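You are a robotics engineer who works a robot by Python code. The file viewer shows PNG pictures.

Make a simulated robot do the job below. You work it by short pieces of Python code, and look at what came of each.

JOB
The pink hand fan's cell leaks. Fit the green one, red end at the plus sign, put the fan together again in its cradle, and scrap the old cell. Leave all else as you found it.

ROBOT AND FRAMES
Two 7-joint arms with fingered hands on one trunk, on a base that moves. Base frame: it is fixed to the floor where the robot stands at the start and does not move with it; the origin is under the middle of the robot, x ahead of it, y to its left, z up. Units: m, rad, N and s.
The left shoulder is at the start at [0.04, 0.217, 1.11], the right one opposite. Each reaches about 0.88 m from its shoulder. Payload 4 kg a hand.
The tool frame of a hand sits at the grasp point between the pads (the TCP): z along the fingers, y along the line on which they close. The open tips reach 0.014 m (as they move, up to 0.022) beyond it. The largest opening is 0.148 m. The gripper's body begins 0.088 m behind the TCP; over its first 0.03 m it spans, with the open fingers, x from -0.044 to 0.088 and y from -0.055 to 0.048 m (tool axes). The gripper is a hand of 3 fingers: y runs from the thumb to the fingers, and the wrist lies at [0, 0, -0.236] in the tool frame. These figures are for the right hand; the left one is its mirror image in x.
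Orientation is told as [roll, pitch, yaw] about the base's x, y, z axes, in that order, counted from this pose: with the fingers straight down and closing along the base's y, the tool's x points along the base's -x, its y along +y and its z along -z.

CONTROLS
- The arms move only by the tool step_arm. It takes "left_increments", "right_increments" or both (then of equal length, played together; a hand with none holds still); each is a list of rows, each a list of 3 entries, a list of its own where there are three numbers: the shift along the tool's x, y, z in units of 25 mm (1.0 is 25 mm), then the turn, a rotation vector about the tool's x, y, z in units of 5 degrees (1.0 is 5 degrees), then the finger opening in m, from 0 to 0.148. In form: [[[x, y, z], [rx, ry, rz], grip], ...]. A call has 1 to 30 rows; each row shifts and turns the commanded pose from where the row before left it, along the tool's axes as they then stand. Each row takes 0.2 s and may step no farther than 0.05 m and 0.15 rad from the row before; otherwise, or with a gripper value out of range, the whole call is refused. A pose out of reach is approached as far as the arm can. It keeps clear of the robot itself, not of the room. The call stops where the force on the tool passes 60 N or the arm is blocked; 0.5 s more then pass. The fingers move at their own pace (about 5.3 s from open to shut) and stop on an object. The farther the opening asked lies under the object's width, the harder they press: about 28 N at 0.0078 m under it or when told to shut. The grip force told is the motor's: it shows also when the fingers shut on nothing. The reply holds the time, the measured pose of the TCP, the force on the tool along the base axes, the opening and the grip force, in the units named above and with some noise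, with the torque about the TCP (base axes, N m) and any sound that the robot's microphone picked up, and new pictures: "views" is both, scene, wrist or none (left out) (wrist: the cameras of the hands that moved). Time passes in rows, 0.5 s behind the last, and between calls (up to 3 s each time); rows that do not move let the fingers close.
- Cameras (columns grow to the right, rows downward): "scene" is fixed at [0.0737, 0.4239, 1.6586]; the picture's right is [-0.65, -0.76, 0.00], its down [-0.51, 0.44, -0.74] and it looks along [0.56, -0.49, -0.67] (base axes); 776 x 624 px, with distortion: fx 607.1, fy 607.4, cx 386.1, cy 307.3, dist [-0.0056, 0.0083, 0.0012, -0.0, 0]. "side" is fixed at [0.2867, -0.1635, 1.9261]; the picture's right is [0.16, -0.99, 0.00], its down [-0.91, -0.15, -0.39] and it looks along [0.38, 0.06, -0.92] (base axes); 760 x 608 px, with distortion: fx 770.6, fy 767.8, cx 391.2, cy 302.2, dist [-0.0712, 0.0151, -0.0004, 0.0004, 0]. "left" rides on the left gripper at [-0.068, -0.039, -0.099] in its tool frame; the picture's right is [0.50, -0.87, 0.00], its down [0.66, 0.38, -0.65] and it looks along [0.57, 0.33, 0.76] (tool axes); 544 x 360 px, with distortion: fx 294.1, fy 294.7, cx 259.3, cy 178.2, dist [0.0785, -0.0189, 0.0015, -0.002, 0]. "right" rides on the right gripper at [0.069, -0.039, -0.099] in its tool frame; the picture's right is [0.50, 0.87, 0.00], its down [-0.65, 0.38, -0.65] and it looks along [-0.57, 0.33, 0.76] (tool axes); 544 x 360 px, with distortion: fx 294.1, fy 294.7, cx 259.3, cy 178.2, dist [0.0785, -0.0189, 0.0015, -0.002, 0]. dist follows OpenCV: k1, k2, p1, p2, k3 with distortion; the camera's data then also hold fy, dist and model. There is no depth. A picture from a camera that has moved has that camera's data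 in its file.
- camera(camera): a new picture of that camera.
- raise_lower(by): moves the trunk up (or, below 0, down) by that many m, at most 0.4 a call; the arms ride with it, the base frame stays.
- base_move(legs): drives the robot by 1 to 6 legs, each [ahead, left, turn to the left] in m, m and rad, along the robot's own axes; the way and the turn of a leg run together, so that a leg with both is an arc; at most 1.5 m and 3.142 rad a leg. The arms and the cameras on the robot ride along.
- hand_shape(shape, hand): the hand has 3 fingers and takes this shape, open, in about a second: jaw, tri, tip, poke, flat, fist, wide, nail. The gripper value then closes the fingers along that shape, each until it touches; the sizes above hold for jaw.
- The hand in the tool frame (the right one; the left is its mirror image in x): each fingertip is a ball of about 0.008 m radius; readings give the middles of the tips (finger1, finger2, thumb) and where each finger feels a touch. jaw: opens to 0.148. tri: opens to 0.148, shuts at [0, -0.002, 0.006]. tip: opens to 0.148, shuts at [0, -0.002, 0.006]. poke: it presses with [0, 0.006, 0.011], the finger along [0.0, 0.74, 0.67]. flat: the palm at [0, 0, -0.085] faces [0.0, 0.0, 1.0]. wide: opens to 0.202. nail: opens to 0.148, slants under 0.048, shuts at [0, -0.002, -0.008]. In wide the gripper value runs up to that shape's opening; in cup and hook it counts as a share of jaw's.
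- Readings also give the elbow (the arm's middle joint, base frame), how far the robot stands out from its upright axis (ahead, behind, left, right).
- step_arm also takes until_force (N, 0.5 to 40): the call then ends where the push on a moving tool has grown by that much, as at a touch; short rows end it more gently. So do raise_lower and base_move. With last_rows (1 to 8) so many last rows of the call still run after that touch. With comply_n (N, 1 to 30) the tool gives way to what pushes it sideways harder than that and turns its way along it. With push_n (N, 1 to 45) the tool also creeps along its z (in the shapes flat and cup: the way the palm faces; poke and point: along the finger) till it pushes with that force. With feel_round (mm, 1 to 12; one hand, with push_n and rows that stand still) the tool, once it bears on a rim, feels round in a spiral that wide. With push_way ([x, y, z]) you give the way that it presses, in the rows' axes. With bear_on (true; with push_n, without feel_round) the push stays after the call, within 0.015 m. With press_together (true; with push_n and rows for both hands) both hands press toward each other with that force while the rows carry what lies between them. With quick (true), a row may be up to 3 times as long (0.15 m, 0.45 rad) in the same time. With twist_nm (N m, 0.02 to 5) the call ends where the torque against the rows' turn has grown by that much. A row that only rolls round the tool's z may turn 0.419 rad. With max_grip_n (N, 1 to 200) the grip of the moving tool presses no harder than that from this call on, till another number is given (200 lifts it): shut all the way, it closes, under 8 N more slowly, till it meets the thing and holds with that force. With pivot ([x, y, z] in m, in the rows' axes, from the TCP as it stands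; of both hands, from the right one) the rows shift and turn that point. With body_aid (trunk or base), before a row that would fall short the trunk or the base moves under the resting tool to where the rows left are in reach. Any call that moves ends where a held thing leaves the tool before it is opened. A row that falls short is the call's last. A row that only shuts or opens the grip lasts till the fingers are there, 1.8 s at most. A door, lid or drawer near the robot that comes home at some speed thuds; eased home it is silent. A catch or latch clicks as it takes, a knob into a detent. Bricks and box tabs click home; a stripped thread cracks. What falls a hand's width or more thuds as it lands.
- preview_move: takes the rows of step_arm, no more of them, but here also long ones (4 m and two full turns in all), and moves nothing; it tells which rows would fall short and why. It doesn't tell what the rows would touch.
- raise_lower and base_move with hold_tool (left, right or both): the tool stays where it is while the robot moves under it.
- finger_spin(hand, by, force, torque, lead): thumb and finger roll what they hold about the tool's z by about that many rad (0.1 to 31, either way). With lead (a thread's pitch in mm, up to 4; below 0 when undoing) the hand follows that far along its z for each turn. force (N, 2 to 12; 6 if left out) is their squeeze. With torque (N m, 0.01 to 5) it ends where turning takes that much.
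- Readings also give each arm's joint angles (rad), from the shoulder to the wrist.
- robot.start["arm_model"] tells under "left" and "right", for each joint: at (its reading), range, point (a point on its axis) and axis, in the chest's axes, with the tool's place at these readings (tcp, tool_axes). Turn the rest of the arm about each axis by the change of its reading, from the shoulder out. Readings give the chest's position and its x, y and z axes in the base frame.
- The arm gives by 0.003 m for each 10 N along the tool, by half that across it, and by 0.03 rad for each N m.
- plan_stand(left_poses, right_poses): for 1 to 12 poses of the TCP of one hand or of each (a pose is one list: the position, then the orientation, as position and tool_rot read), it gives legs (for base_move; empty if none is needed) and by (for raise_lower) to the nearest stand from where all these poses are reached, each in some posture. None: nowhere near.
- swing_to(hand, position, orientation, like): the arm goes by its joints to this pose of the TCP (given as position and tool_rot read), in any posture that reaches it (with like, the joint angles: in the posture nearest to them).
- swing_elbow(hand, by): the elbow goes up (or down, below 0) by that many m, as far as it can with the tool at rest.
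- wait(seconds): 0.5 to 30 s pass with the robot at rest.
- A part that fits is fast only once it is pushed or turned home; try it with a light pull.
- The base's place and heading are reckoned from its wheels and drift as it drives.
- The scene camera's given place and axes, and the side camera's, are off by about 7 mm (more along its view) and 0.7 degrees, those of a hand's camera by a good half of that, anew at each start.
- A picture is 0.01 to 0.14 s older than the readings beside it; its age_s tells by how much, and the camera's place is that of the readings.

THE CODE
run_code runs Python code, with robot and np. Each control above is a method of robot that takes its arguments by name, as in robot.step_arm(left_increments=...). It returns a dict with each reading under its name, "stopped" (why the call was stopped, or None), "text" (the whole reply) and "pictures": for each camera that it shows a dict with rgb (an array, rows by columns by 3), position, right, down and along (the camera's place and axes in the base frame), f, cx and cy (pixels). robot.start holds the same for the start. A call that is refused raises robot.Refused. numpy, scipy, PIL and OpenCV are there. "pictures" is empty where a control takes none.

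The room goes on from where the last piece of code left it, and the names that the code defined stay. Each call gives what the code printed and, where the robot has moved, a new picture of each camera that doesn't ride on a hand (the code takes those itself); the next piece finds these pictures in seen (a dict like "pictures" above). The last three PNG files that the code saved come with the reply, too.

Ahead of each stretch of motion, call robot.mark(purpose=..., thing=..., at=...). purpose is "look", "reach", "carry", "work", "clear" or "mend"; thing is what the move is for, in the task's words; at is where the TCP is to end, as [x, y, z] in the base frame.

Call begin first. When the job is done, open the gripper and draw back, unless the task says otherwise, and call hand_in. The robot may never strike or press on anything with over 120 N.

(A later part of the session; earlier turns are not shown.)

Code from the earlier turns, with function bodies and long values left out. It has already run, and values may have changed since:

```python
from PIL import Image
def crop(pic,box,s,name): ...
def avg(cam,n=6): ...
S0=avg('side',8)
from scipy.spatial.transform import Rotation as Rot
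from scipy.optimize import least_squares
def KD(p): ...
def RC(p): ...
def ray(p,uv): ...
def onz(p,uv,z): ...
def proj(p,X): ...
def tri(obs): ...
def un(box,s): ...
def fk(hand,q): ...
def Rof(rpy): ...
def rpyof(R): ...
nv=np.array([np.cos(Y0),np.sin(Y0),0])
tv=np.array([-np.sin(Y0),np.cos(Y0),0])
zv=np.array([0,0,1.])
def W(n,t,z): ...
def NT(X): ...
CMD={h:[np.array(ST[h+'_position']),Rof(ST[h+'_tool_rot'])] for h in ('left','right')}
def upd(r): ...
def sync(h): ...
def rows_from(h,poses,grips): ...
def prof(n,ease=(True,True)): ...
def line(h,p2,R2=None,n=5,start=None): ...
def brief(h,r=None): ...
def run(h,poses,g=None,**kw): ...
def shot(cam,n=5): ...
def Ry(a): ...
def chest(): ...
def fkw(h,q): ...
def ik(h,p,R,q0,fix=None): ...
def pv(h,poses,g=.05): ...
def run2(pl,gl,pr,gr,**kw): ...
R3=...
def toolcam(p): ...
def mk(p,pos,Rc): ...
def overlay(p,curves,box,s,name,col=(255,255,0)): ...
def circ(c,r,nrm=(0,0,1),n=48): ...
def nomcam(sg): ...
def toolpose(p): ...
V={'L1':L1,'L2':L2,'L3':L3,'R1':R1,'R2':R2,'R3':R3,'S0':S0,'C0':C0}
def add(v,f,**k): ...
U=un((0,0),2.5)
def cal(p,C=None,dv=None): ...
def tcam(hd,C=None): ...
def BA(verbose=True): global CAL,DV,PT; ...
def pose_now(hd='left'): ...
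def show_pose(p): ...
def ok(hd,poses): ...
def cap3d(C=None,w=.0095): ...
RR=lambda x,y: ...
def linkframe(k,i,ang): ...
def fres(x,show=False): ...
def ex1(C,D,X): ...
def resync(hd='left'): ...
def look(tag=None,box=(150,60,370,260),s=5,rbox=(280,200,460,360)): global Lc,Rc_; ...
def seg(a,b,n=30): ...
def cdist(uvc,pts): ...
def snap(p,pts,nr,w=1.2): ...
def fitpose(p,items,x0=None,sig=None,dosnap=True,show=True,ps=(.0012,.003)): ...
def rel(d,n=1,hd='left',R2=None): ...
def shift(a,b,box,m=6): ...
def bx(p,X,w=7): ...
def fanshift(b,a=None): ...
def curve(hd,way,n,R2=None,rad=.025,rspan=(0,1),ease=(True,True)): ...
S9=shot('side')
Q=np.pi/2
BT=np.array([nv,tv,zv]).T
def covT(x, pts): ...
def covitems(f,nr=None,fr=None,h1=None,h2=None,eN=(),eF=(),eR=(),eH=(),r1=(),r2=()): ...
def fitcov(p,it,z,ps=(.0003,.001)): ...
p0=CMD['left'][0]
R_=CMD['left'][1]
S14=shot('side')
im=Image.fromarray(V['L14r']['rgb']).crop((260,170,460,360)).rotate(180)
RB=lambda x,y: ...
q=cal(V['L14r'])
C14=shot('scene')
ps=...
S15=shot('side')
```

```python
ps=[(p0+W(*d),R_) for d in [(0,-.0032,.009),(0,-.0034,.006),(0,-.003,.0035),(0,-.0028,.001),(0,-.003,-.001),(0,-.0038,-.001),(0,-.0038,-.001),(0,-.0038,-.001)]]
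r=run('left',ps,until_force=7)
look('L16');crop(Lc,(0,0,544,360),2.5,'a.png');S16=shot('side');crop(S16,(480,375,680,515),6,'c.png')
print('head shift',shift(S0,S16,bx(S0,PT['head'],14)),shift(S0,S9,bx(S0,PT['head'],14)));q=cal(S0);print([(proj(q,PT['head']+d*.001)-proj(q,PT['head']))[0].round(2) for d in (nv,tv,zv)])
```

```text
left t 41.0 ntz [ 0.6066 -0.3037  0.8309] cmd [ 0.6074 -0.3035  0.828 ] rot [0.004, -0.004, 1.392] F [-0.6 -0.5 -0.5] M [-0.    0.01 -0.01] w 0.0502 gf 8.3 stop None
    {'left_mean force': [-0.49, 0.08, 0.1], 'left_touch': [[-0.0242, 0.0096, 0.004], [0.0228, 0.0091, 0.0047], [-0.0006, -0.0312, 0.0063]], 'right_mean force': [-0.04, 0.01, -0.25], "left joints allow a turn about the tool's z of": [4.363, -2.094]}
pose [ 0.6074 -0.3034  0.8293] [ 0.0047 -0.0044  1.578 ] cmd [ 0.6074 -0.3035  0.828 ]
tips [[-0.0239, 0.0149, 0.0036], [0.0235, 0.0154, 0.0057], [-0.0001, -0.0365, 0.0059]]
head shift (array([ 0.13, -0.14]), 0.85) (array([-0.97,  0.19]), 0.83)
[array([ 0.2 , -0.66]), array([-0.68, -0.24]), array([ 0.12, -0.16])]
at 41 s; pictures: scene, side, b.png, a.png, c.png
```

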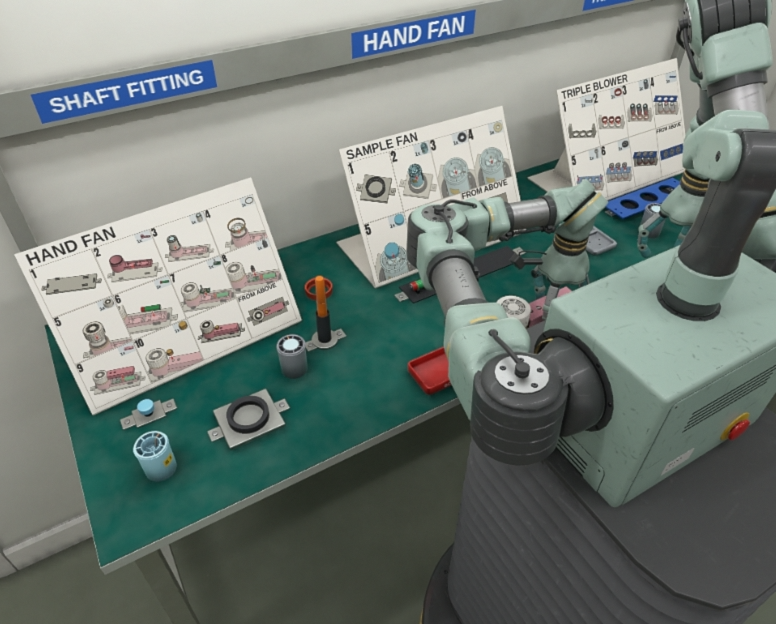

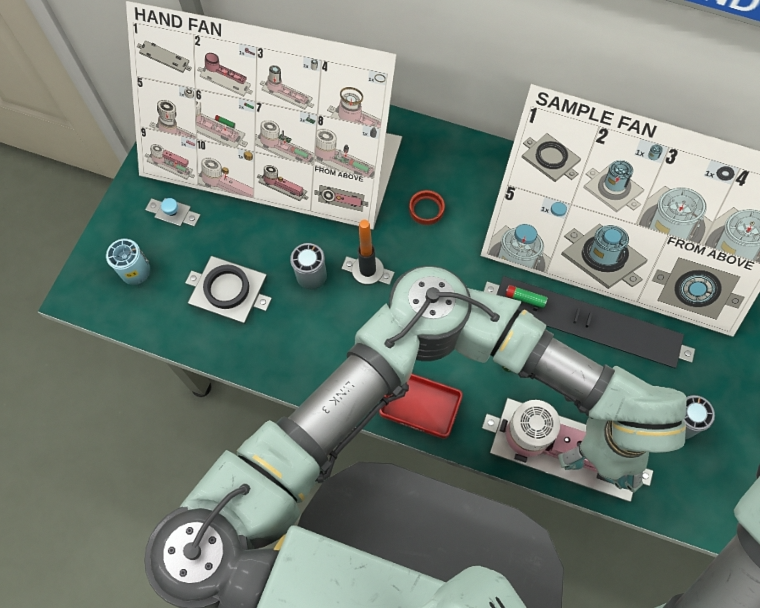

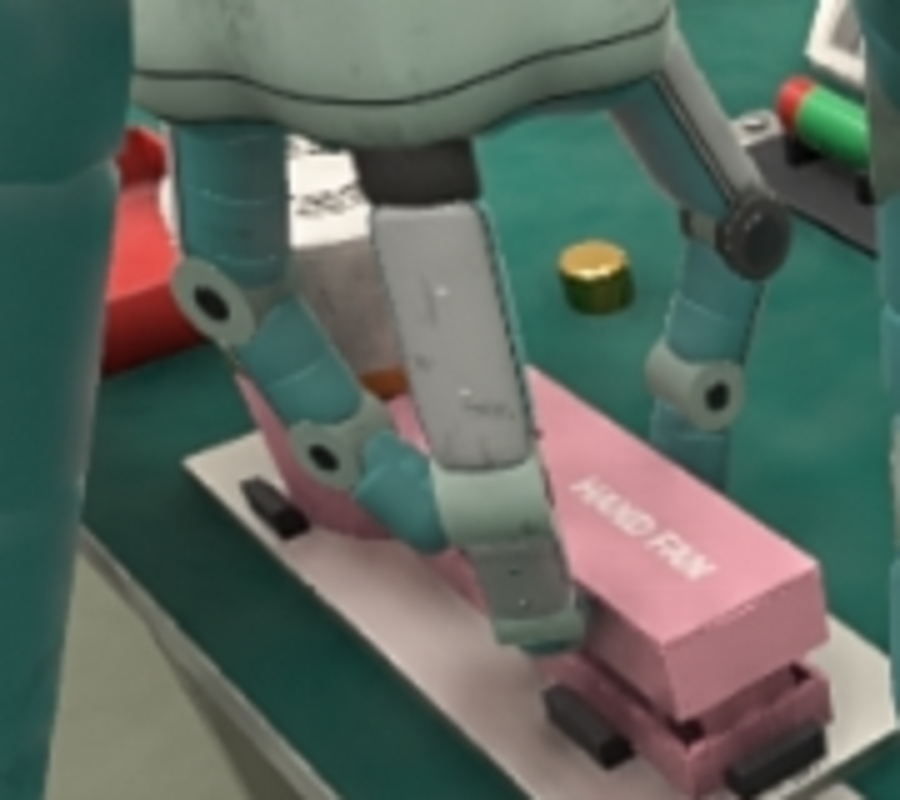

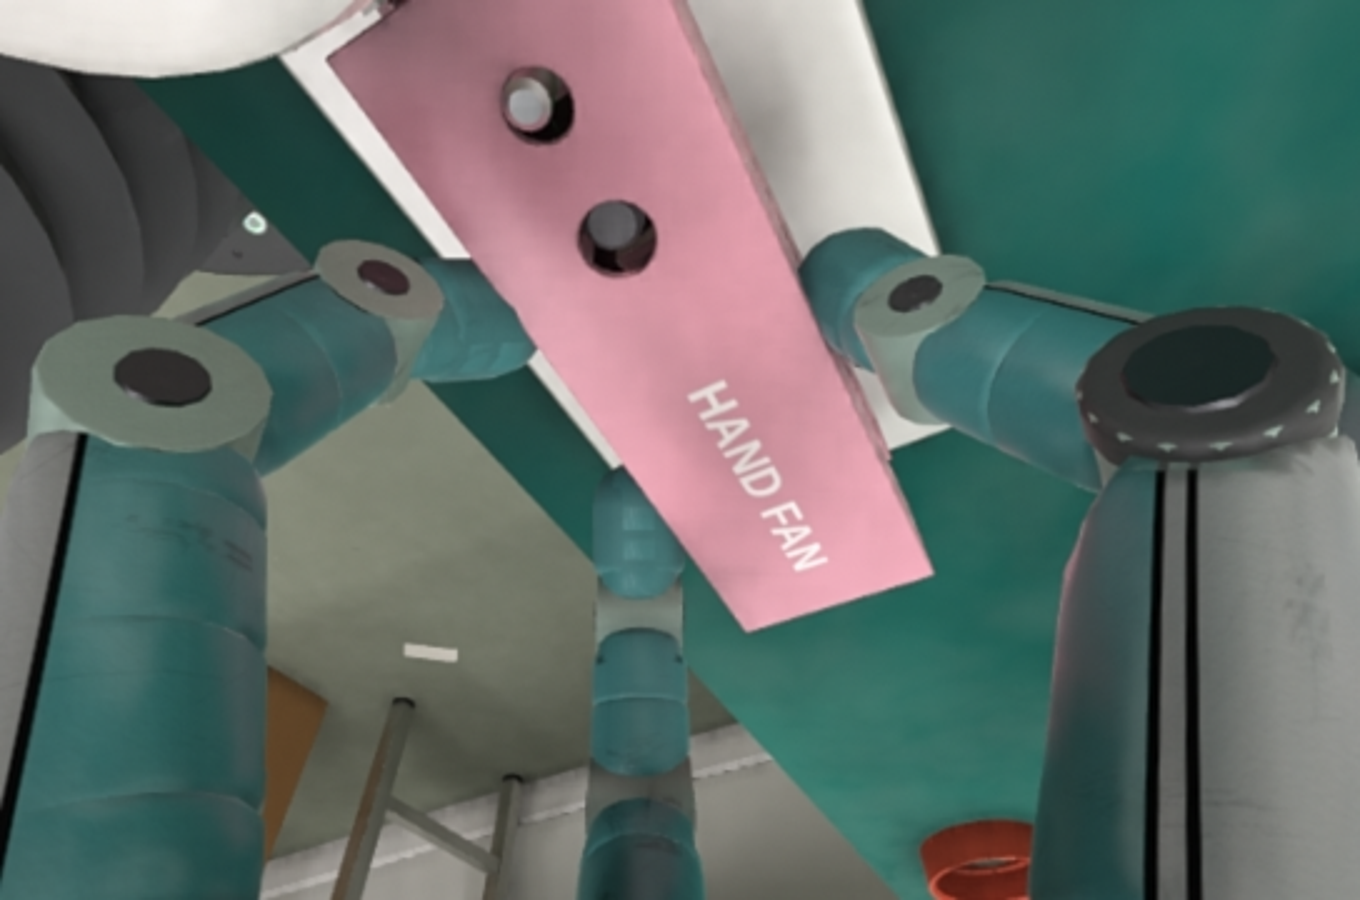

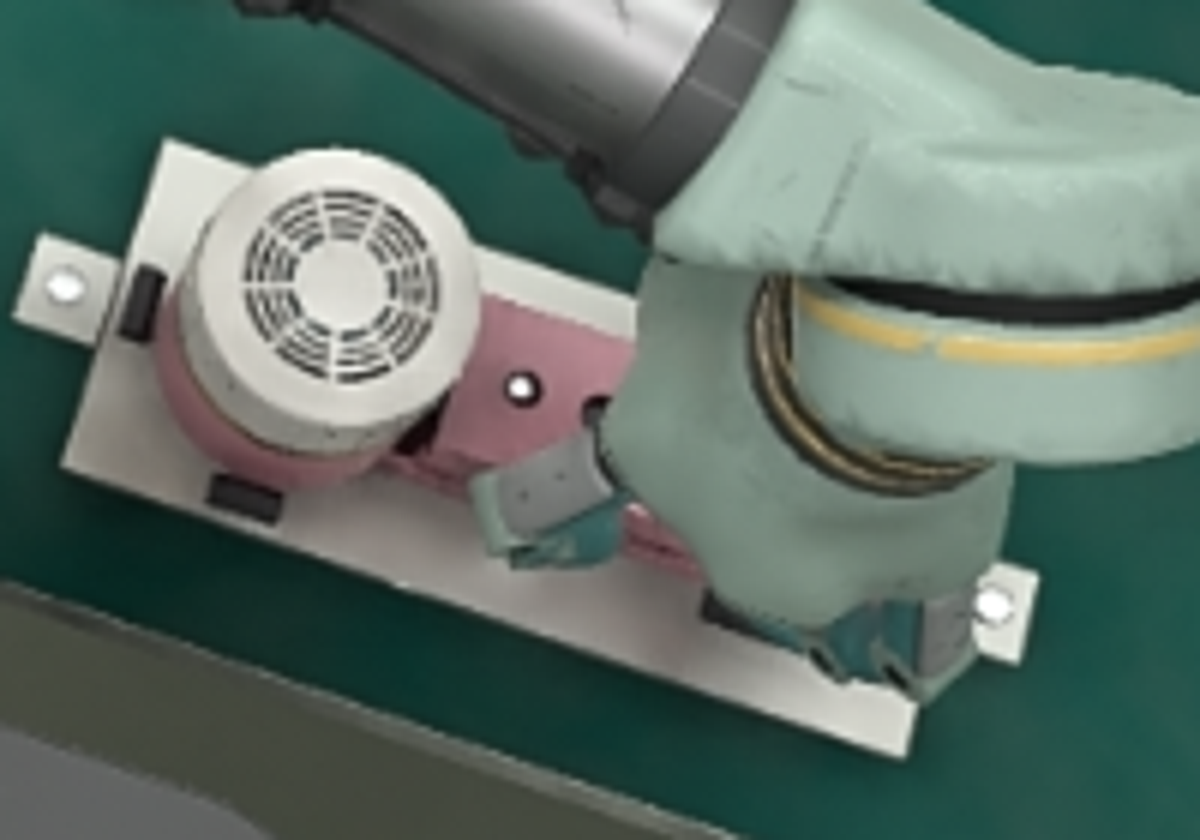

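```python
robot.mark(purpose='work',thing='cover of the pink hand fan',at=(p0+W(0,-.007,.04)).tolist())
ps=[(p0+W(*d),R_) for d in [(-.0003,-.0040,.001),(-.0003,-.0041,.003),(-.0003,-.0042,.0055),(-.0003,-.0046,.008)]]
r=run('left',ps,until_force=4)
look('L17');crop(Lc,(0,0,544,360),2.5,'a.png');S17=shot('side')
print('head shift',shift(S16,S17,bx(S0,PT['head'],14)))
```

```text
left t 42.4 ntz [ 0.6081 -0.304   0.8381] cmd [ 0.6071 -0.3043  0.837 ] rot [0.004, -0.003, 1.389] F [-0.6 -0.2 -1.4] M [ 0.01 -0.03 -0.04] w 0.0502 gf 7.6 stop None
    {'left_touch': [[-0.0231, 0.0091, 0.0036], [0.023, 0.0087, 0.0051], [0.0, -0.0312, 0.0057]], "left joints allow a turn about the tool's z of": [4.363, -2.094]}
pose [ 0.6084 -0.3046  0.8382] [ 0.0034 -0.0045  1.577 ] cmd [ 0.6071 -0.3043  0.837 ]
tips [[-0.0239, 0.0149, 0.0036], [0.0235, 0.0154, 0.0057], [-0.0001, -0.0365, 0.0059]]
head shift (array([0.01, 0.01]), 1.0)
at 42 s; pictures: scene, side, b.png, a.png
```

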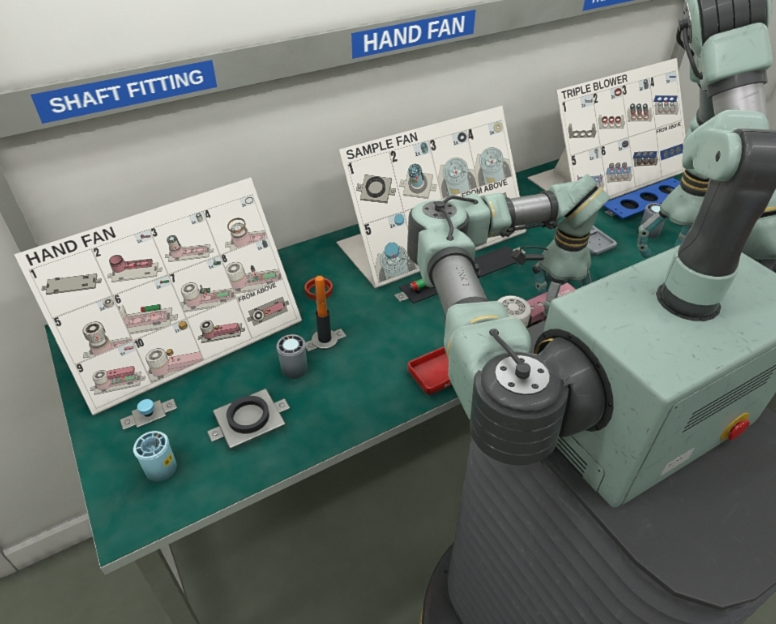

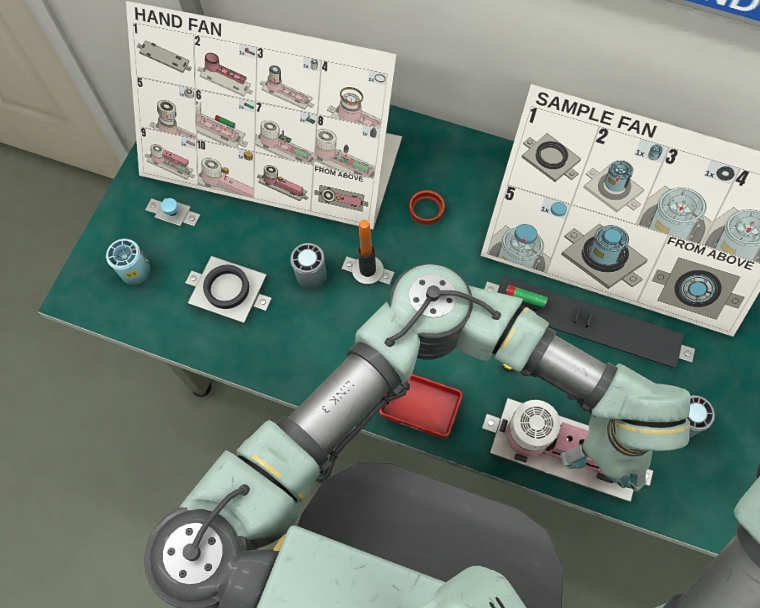

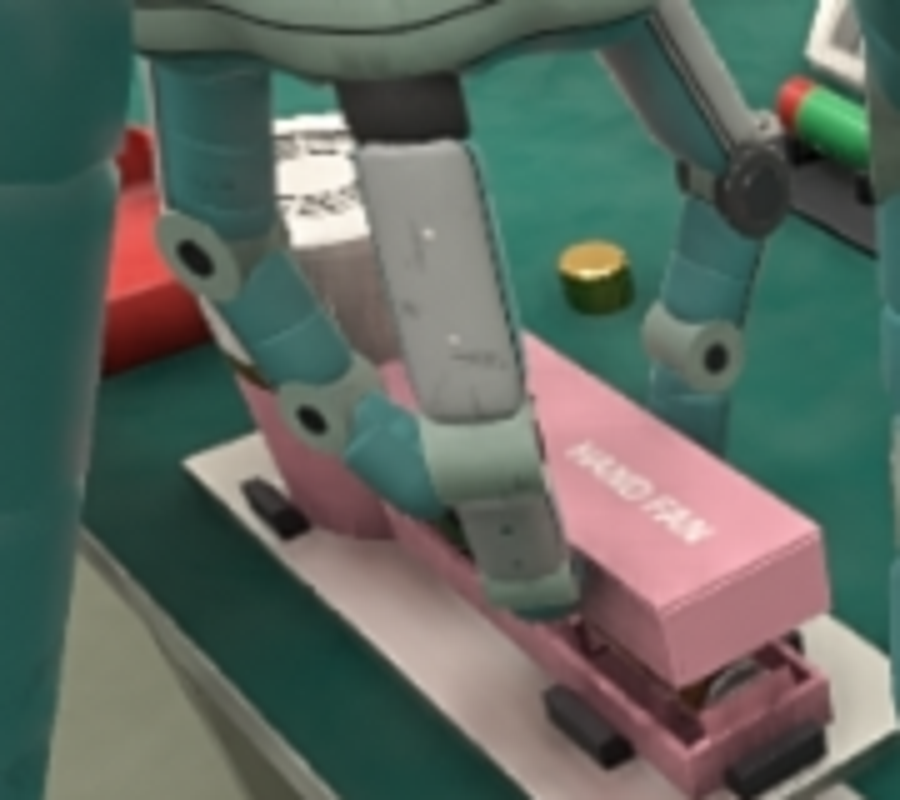

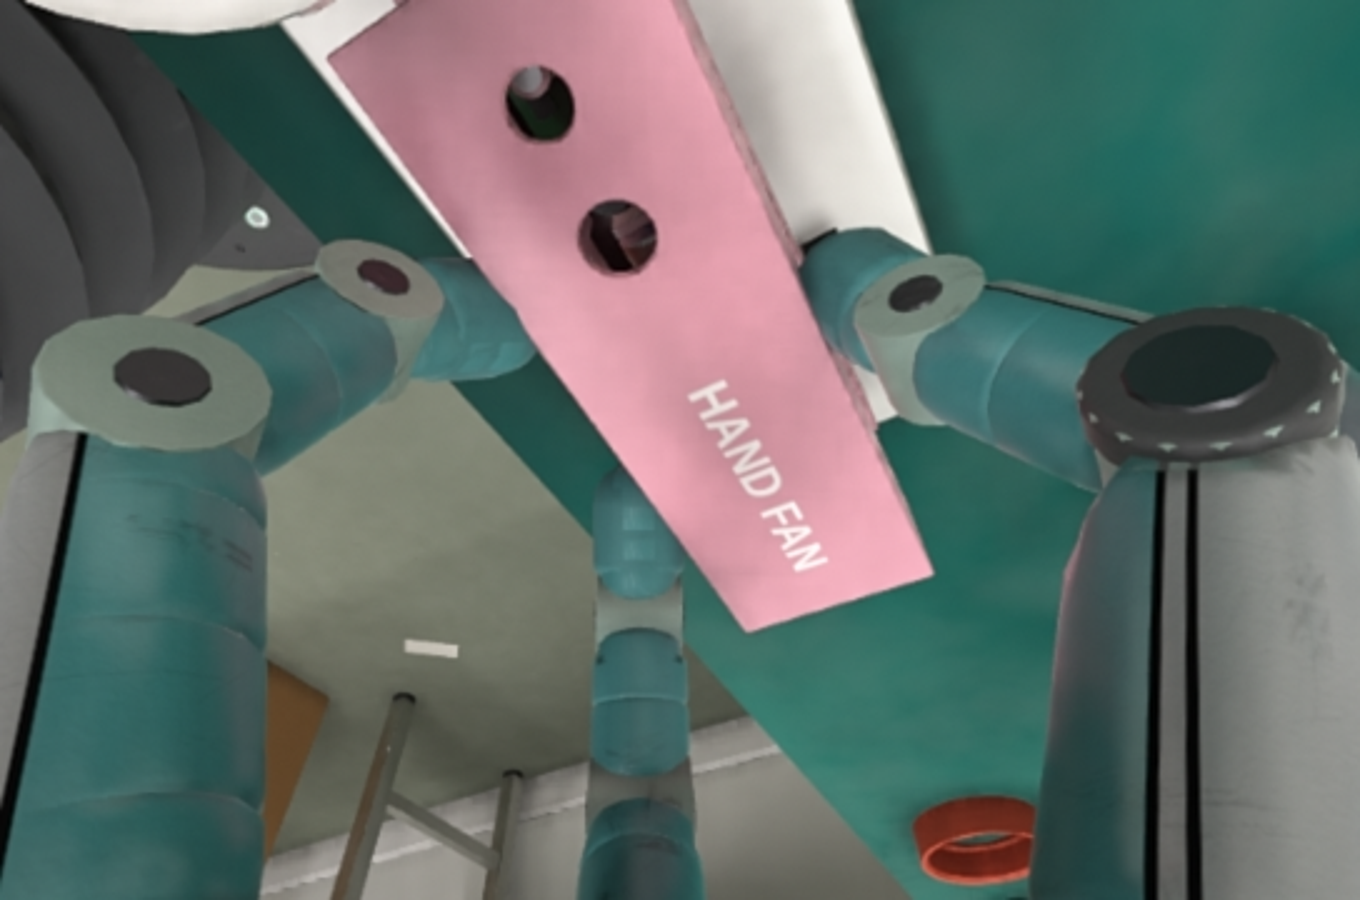

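```python
x=fitcov(V['L17'],covitems(U,(749,633),(934,574),(539,104),(618,237),[(335,66),(545,358),(720,594)],[(675,8),(785,258),(920,543)]),.84)
Rl=Rot.from_rotvec(BT@np.r_[-x[3],-x[4],0]).as_matrix()@R_
robot.mark(purpose='carry',thing='cover of the pink hand fan',at=W(.722,-.262,.796).tolist())
ps=curve('left',[W(.607,-.307,.878),W(.70,-.295,.872),W(.722,-.262,.84),W(.722,-.262,.806)],13,Rl,rad=.012,rspan=(.1,.7))
r=run('left',ok('left',ps))
look('L18');crop(Lc,(0,0,544,360),2.5,'a.png')
r=run('left',rel((0,0,-.016),7),until_force=2.5)
a,R=pose_now();print(NT(a))
look('L19');crop(Lc,(0,0,544,360),2.5,'a.png');S19=shot('side',8);crop(S19,(530,410,650,490),10,'c.png')
```

```text
res px [-0.4  0.4  0.3 -0.1  0.1  0.  -0.1 -0.   0.4 -1.  -0.4 -0.1  0.   0.6]
vis pose [ 0.6084 -0.3046  0.8382] [ 0.0034 -0.0045  1.577 ] dv [-0.  0.  0. -0.  0.  0.]
x [ 0.6186 -0.3036  0.8385 -0.0645  0.0199 -0.0022] +- [0.0003 0.0003 0.0004 0.0037 0.008  0.0017]
  h1 [ 0.6187 -0.2578  0.8355] h2 [ 0.6187 -0.2774  0.8368] front [ 0.6187 -0.2415  0.8345] rear [ 0.6185 -0.3656  0.8425]
left t 45.4 ntz [ 0.7227 -0.2635  0.8062] cmd [ 0.722 -0.262  0.806] rot [-0.017, -0.059, 1.391] F [ 0.  -0.2 -0.7] M [ 0.02 -0.02 -0.02] w 0.0502 gf 8.0 stop None
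    {'left_touch': [[-0.0246, 0.009, 0.0048], [0.0233, 0.0094, 0.0052], [0.0002, -0.031, 0.006]], "left joints allow a turn about the tool's z of": [3.84, -2.443]}
pose [ 0.7224 -0.2624  0.8058] [-0.0176 -0.0626  1.5789] cmd [ 0.722 -0.262  0.806]
tips [[-0.0239, 0.0149, 0.0036], [0.0235, 0.0154, 0.0057], [-0.0001, -0.0365, 0.0059]]
left t 47.2 ntz [ 0.7214 -0.2632  0.7977] cmd [ 0.722 -0.262  0.79 ] rot [-0.015, -0.059, 1.391] F [ 0.3 -0.1  0. ] M [-0.02  0.05  0.06] w 0.0506 gf 7.6 stop stopped in row 6 (left hand): the force on the tool changed by as much as was asked; the commanded pose now lies on the row's line, as far along as the tool got
    {'left_touch': [[-0.0241, 0.0081, 0.0036], [0.0236, 0.0096, 0.0034], [-0.0004, -0.031, 0.006]], "left joints allow a turn about the tool's z of": [3.84, -2.443], 'stopped in row 6 (left hand)': "the force on the tool changed by as much as was asked; the commanded pose now lies on the row's line, as far along as the tool got"}
[ 0.7222 -0.262   0.7979]
pose [ 0.7222 -0.262   0.7979] [-0.0174 -0.0599  1.5794] cmd [ 0.722 -0.262  0.79 ]
tips [[-0.0242, 0.0142, 0.0037], [0.0239, 0.0152, 0.0033], [-0.0002, -0.0363, 0.0067]]
at 47 s; pictures: scene, side, b.png, a.png, c.png
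```

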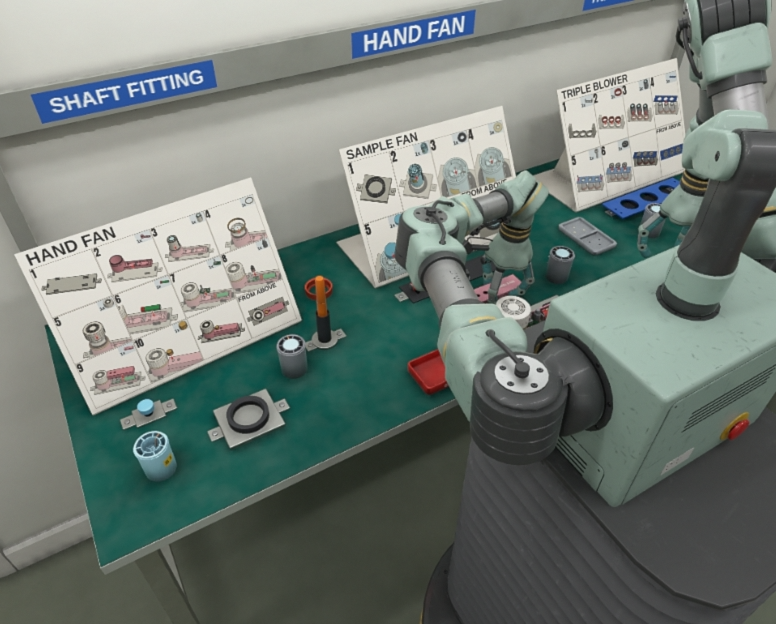

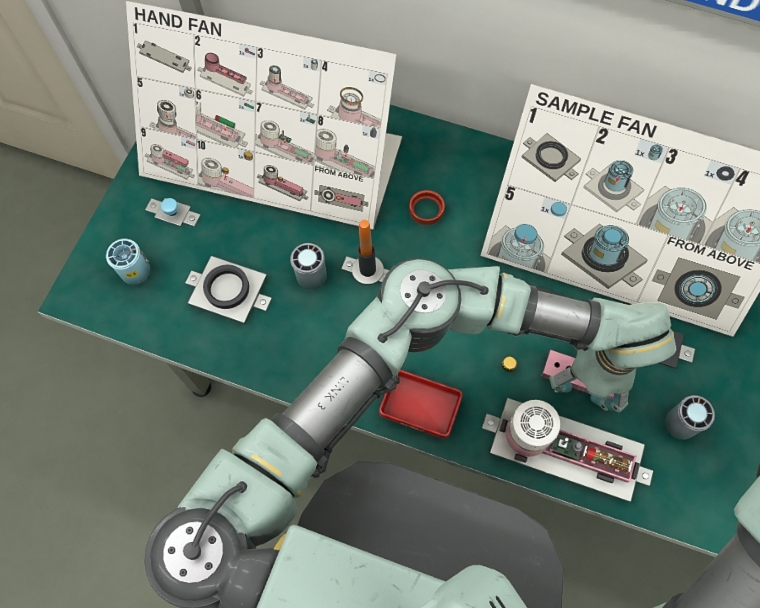

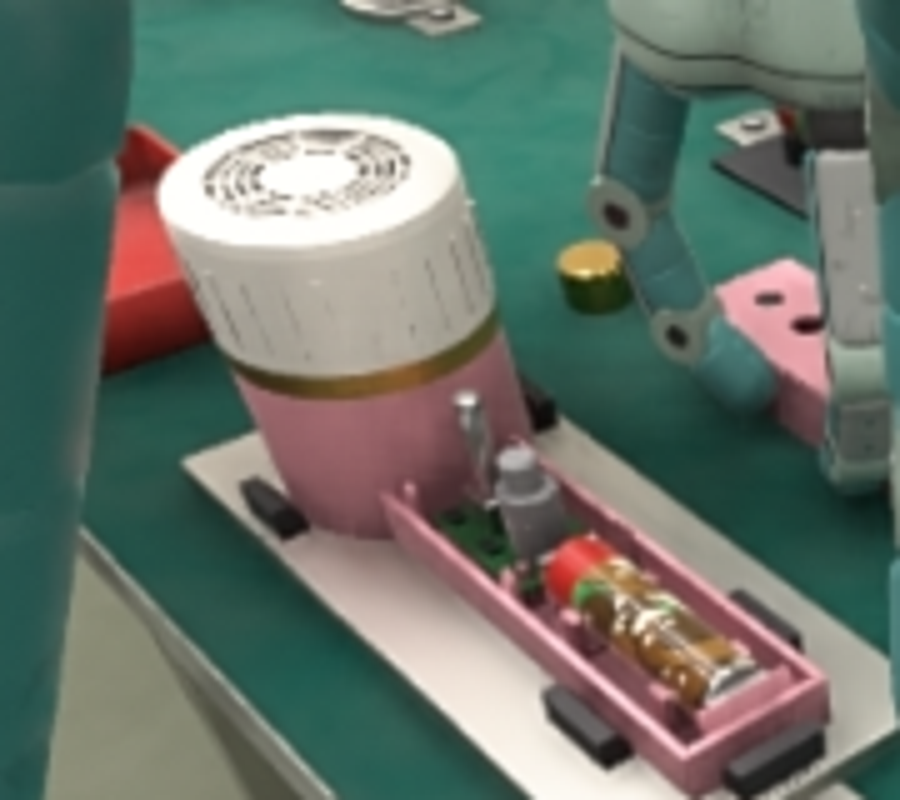

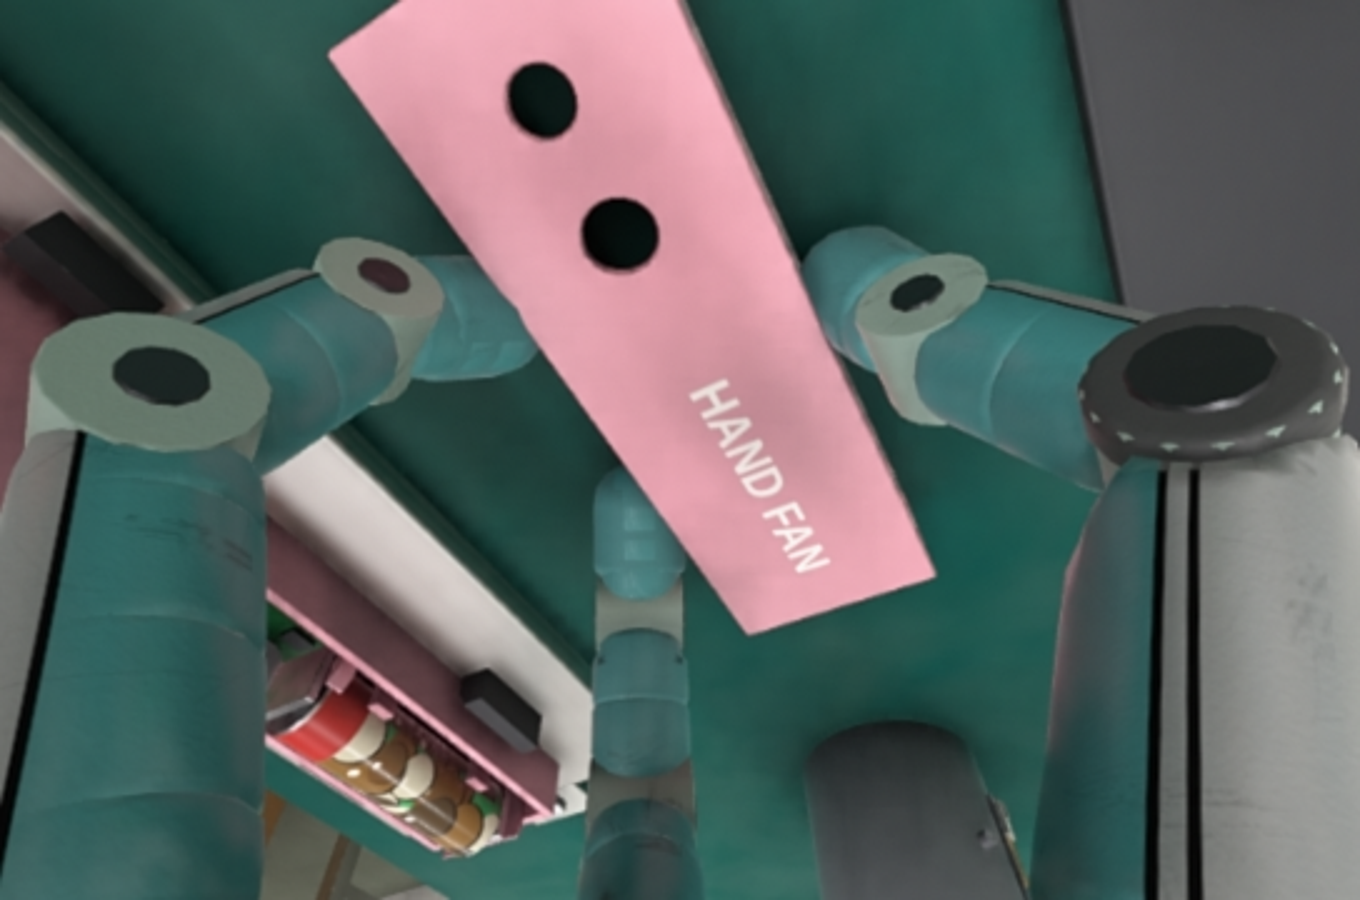

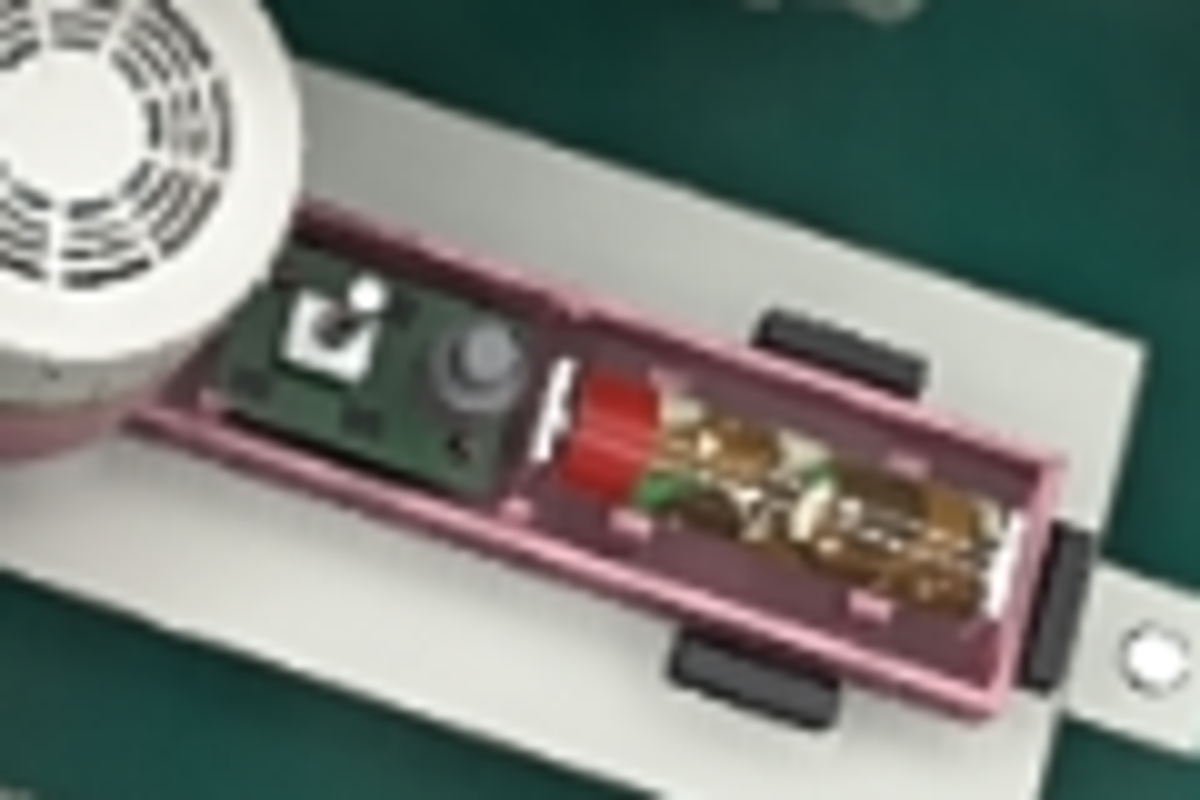

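```python
CMD['left'][0][2]=.7975
COVP=[a.copy() for a in CMD['left']]
robot.mark(purpose='clear',thing='cover of the pink hand fan',at=W(.722,-.262,.85).tolist())
r=run('left',rel((0,0,0),1),.070)
V['L20']=shot('left')
robot.mark(purpose='reach',thing='old cell',at=W(.612,-.322,.815).tolist())
ps=curve('left',[W(.722,-.266,.855),W(.66,-.318,.862),W(.613,-.322,.850)],10,Ry(Q),rad=.025,rspan=(.2,.9))
r=run('left',ok('left',ps),[.07]*3+[.042]*7)
look('L21');crop(Lc,(0,0,544,360),2.5,'a.png');crop(Lc,(190,40,380,220),6.5,'c.png')
```

```text
left t 48.8 ntz [ 0.7213 -0.2633  0.798 ] cmd [ 0.722  -0.262   0.7975] rot [-0.015, -0.059, 1.391] F [-0.9  0.3  0.9] M [ 0.   -0.01  0.03] w 0.0687 gf 0.0 stop None
    {'left_mean force': [-0.06, -0.03, 0.23], 'right_mean force': [0.11, -0.11, 0.1], "left joints allow a turn about the tool's z of": [3.84, -2.443]}
left t 51.3 ntz [ 0.6142 -0.3233  0.8503] cmd [ 0.613 -0.322  0.85 ] rot [0.002, 0.002, 1.384] F [ 0.2 -0.8  0.3] M [-0.01  0.04  0.04] w 0.0424 gf 0.1 stop None
    {"left joints allow a turn about the tool's z of": [4.189, -2.269]}
pose [ 0.6144 -0.3205  0.8499] [0.002  0.0026 1.5717] cmd [ 0.613 -0.322  0.85 ]
tips [[-0.0249, 0.0156, 0.0058], [0.0251, 0.0151, 0.0062], [0.0003, -0.0288, 0.0059]]
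at 51 s; pictures: scene, side, b.png, a.png, c.png
```

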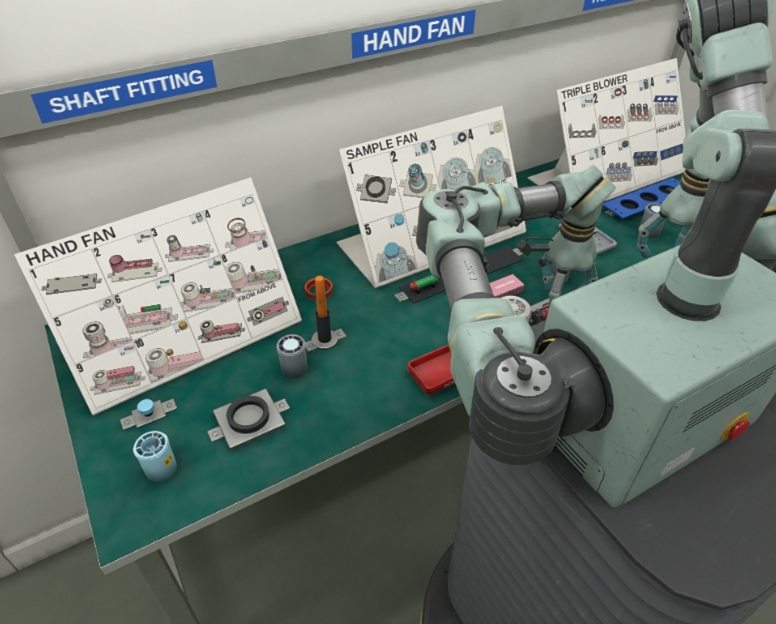

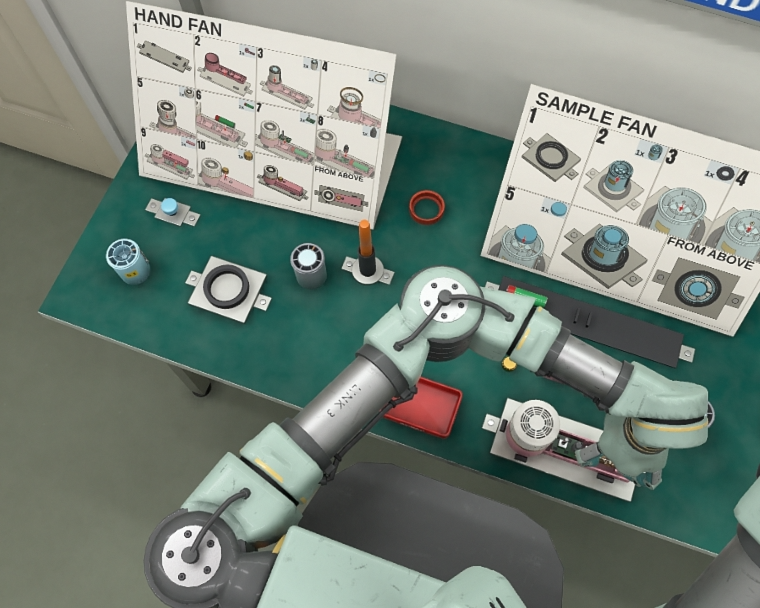

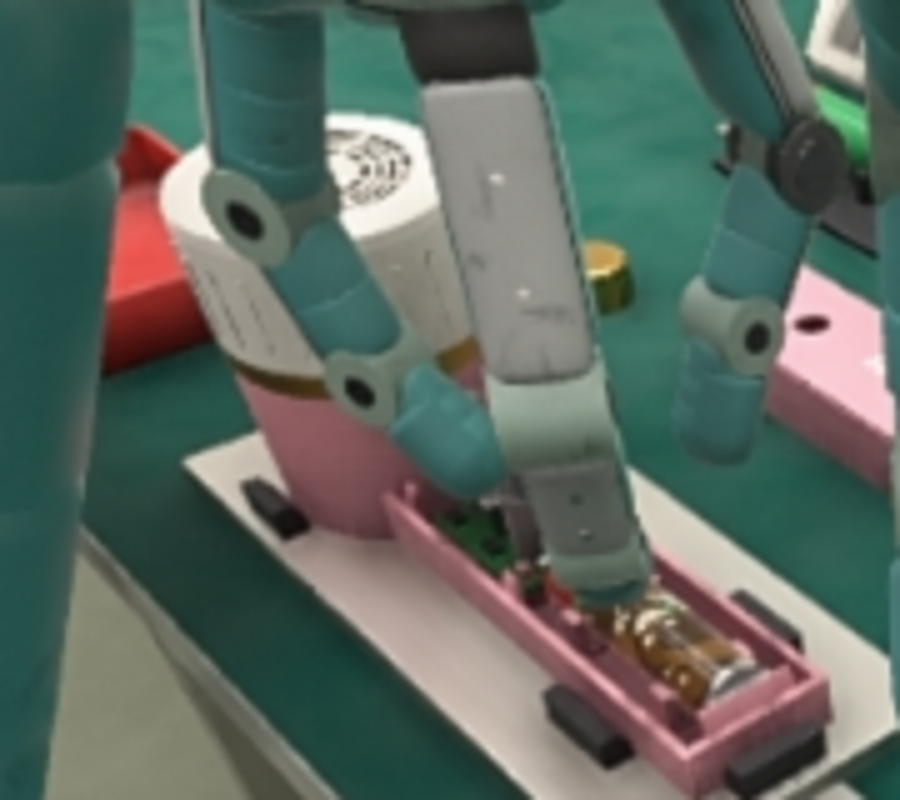

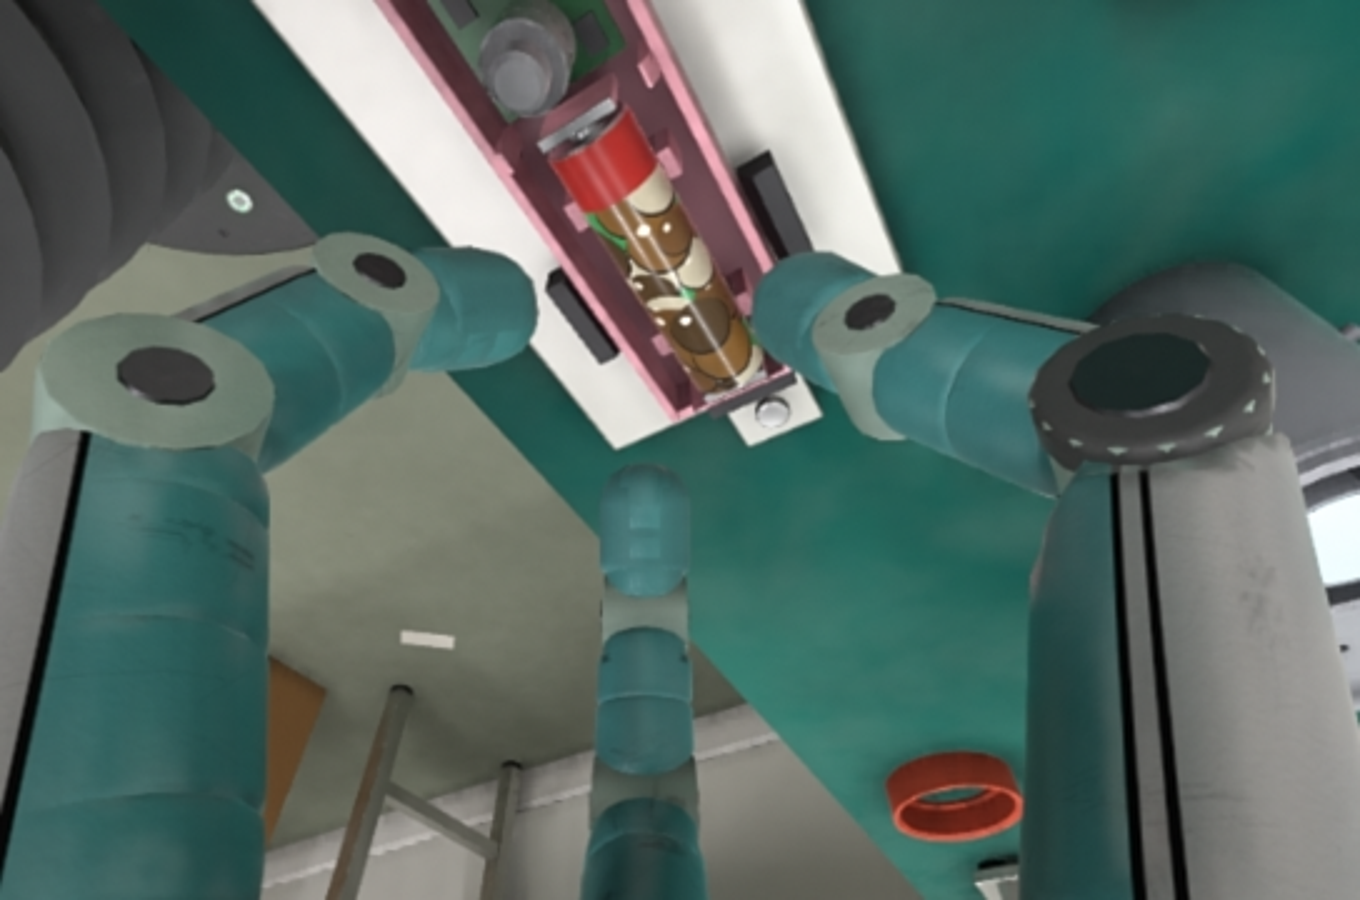

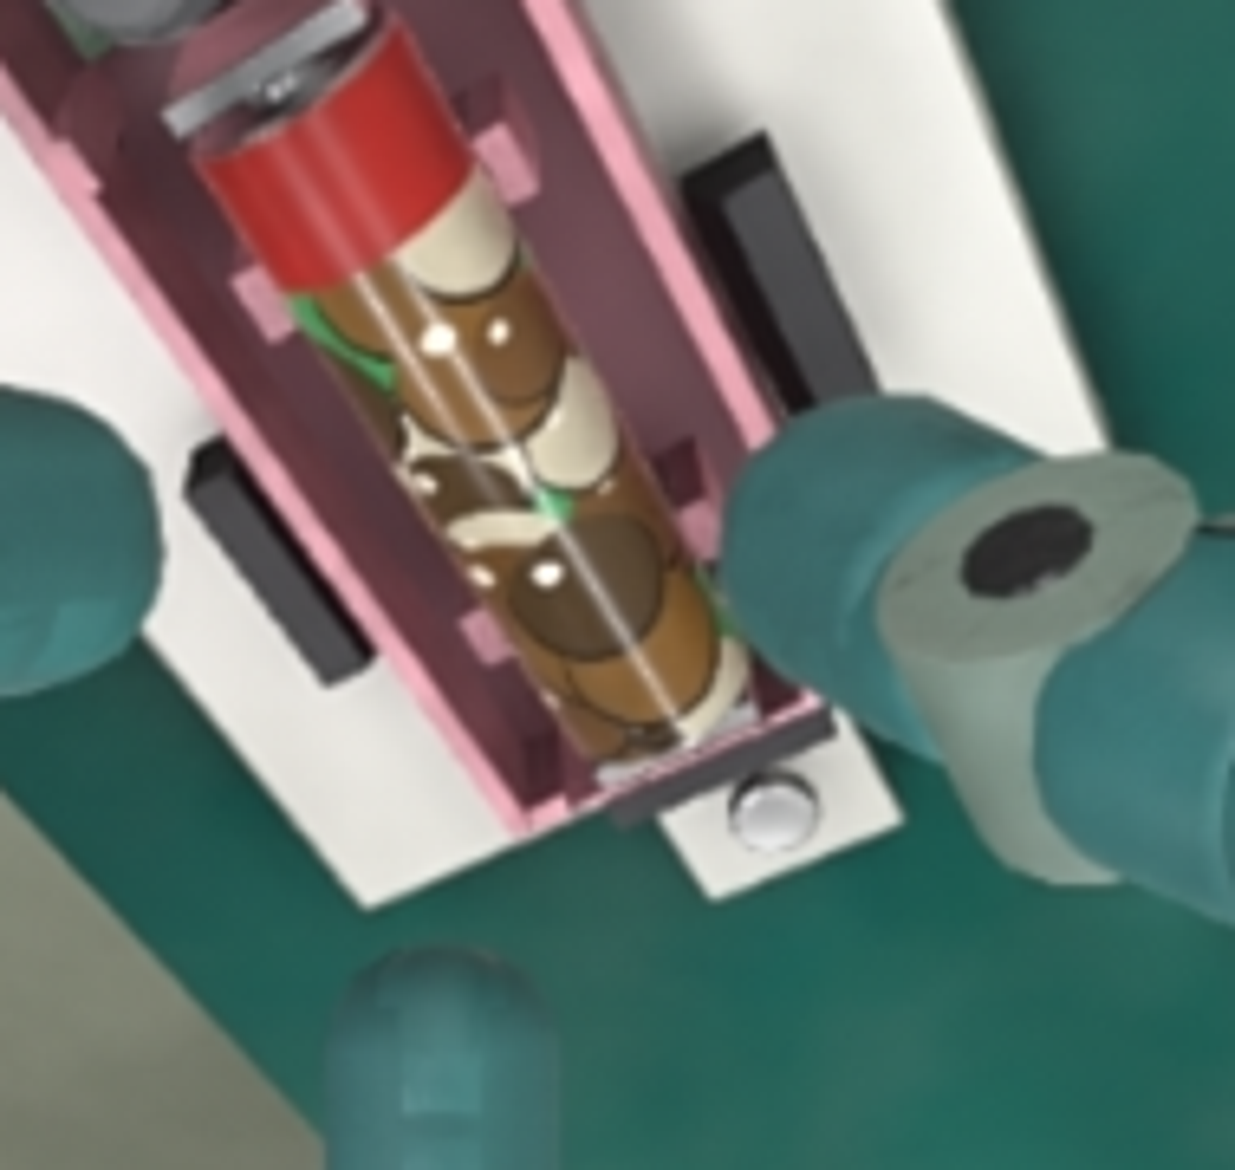

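```python
Z6=un((190,40),6.5);SZ=un((530,410),10)
def plate(): return dict(N=seg(PT['plate_nl'],PT['plate_nr']),F=seg(PT['plate_fl'],PT['plate_fr']),R=seg(PT['plate_nr'],PT['plate_fr']))
PL=plate()
fitpose(V['L21'],[([PT['plate_nr']],[Z6(366,911)]),([PT['earR_n']],[Z6(712,902)]),([PT['earR_f']],[Z6(903,821)]),(PL['N'],[U(258,10),U(400,195)]),(PL['F'],[U(805,10),U(893,255)])],ps=(.0008,.002))
def rview(p):
    it=[]
    for k in ('plate_nr','earR_n','plate_nl'):
        d,cc=shift(R3,p,bx(R3,PT[k]))
        if cc>.97: it.append(([PT[k]],[proj(cal(R3,dv=DV['R3']),PT[k])[0]+d]))
    p['position'],p['right'],p['down'],p['along']=R3['position'],R3['right'],R3['down'],R3['along']
    fitpose(p,it,show=False,ps=(.0005,.001));return cal(p,dv=p['dv'])
qL=cal(V['L21'],dv=V['L21']['dv']);qR=rview(V['L19r']);qS=cal(S19);qM=cal(V['L19'])
for k,a,b,c_,d in [('clip nf',(265,305),(572,617),(631,522),None),('clip nr',(488,635),(662,693),(870,605),None),('clip ff',(507,162),None,None,(380,712)),('clip fr',(702,525),None,(906,461),(477,783)),
  ('rim nr',(515,838),(690,755),(1000,712),None),('rim fr',None,(828,678),(1060,458),(556,818)),('button',((520/2.5-190)*6.5,(83/2.5-40)*6.5),(516,458),(491,350),None),('shaft',None,(466,399),(366,295),None),
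  ('post nm',(78,168),(508,575),(515,508),None),('post fm',((649/2.5-190)*6.5,(72/2.5-40)*6.5),None,None,(335,688)),('post nf',None,(410,487),(210,400),None)]:
    o=[(q_,f(*v)) for q_,f,v in ((qL,Z6,a),(qR,RB,b),(qS,SZ,c_),(qM,U,d)) if v];X,e=tri(o);print(k,NT(X),e)
def linedist(o,d,A,ax): c_=np.cross(d,ax);return abs((A-o)@c_)/np.linalg.norm(c_)
sil=[(qL,Z6(*a)) for a in [(205,172),(270,280),(400,470),(585,750),(412,35),(470,150),(600,390),(690,560)]]+[(qR,RB(*a)) for a in [(620,555),(740,650),(552,590),(685,702)]]+[(qM,U(*a)) for a in [(290,750),(440,850)]]
so=least_squares(lambda x:[linedist(*ray(q_,uv),W(x[0],-.32,x[1]),W(x[3],1,0))-x[2] for q_,uv in sil],[.618,.803,.009,0]);print(so.x,so.fun)
for k,a in (('front',(300,120)),('band',(390,255)),('rear',(672,742))): print(k,NT(onz(qL,Z6(*a),so.x[1]+so.x[2])))
crop(V['L19'],(95,225,245,355),8,'a.png')
im=Image.fromarray(V['L19r']['rgb']).crop((285,195,395,295)).rotate(180); im.resize((im.width*10,im.height*10),Image.BICUBIC).save('b.png')
```

```text
res px [ 0.1 -0.2 -0.1 -0.1 -0.5  0.5 -0.6  2.8  0.2  0. ]
vis pose [ 0.6145 -0.3206  0.8495] [0.0013 0.0025 1.5704] dv [ 0.0001 -0.0002 -0.0003 -0.0004  0.0005 -0.0013]
clip nf [ 0.6067 -0.3042  0.8005] [array([-0.1,  0.4]), array([ 0.1, -0.2]), array([-0. , -0.3])]
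clip nr [ 0.607  -0.3404  0.8   ] [array([-0.1,  0.4]), array([ 0.2, -0.3]), array([-0. , -0.4])]
clip ff [ 0.6294 -0.3034  0.8026] [array([0.6, 0.4]), array([-0.5, -0.3])]
clip fr [ 0.6288 -0.3398  0.8011] [array([0.4, 1.4]), array([-0.1, -0.2]), array([-0.5, -0.9])]
rim nr [ 0.5985 -0.3621  0.8009] [array([0.6, 0.4]), array([ 0.9, -0.6]), array([ 0.1, -0.6])]
rim fr [ 0.6373 -0.3626  0.8016] [array([0.3, 0.3]), array([ 0.9, -0.2]), array([-1.1, -1.4])]
button [ 0.6176 -0.2743  0.824 ] [array([-1.2,  0.9]), array([-0.5, -0.1]), array([-0.1, -0.2])]
shaft [ 0.6174 -0.2545  0.8304] [array([ 0.1, -0. ]), array([ 0. , -0.1])]
post nm [ 0.6017 -0.287   0.8054] [array([-1. ,  0.1]), array([-0.1, -0.2]), array([ 0.1, -0.3])]
post fm [ 0.6344 -0.2865  0.8081] [array([0.7, 0.5]), array([-0.7, -0.3])]
post nf [ 0.6017 -0.2406  0.8063] [array([ 0.3, -0.2]), array([ 0.2, -0.3])]
[0.6182 0.8023 0.0087 0.001 ] [-0.0001  0.0002 -0.0003 -0.0006  0.0005  0.0002  0.0001 -0.0002 -0.0006 -0.0004  0.0002 -0.      0.0004  0.0007]
front [ 0.6195 -0.2907  0.8111]
band [ 0.6201 -0.3019  0.8111]
rear [ 0.6193 -0.3515  0.8111]
at 51 s; pictures: a.png, b.png
```

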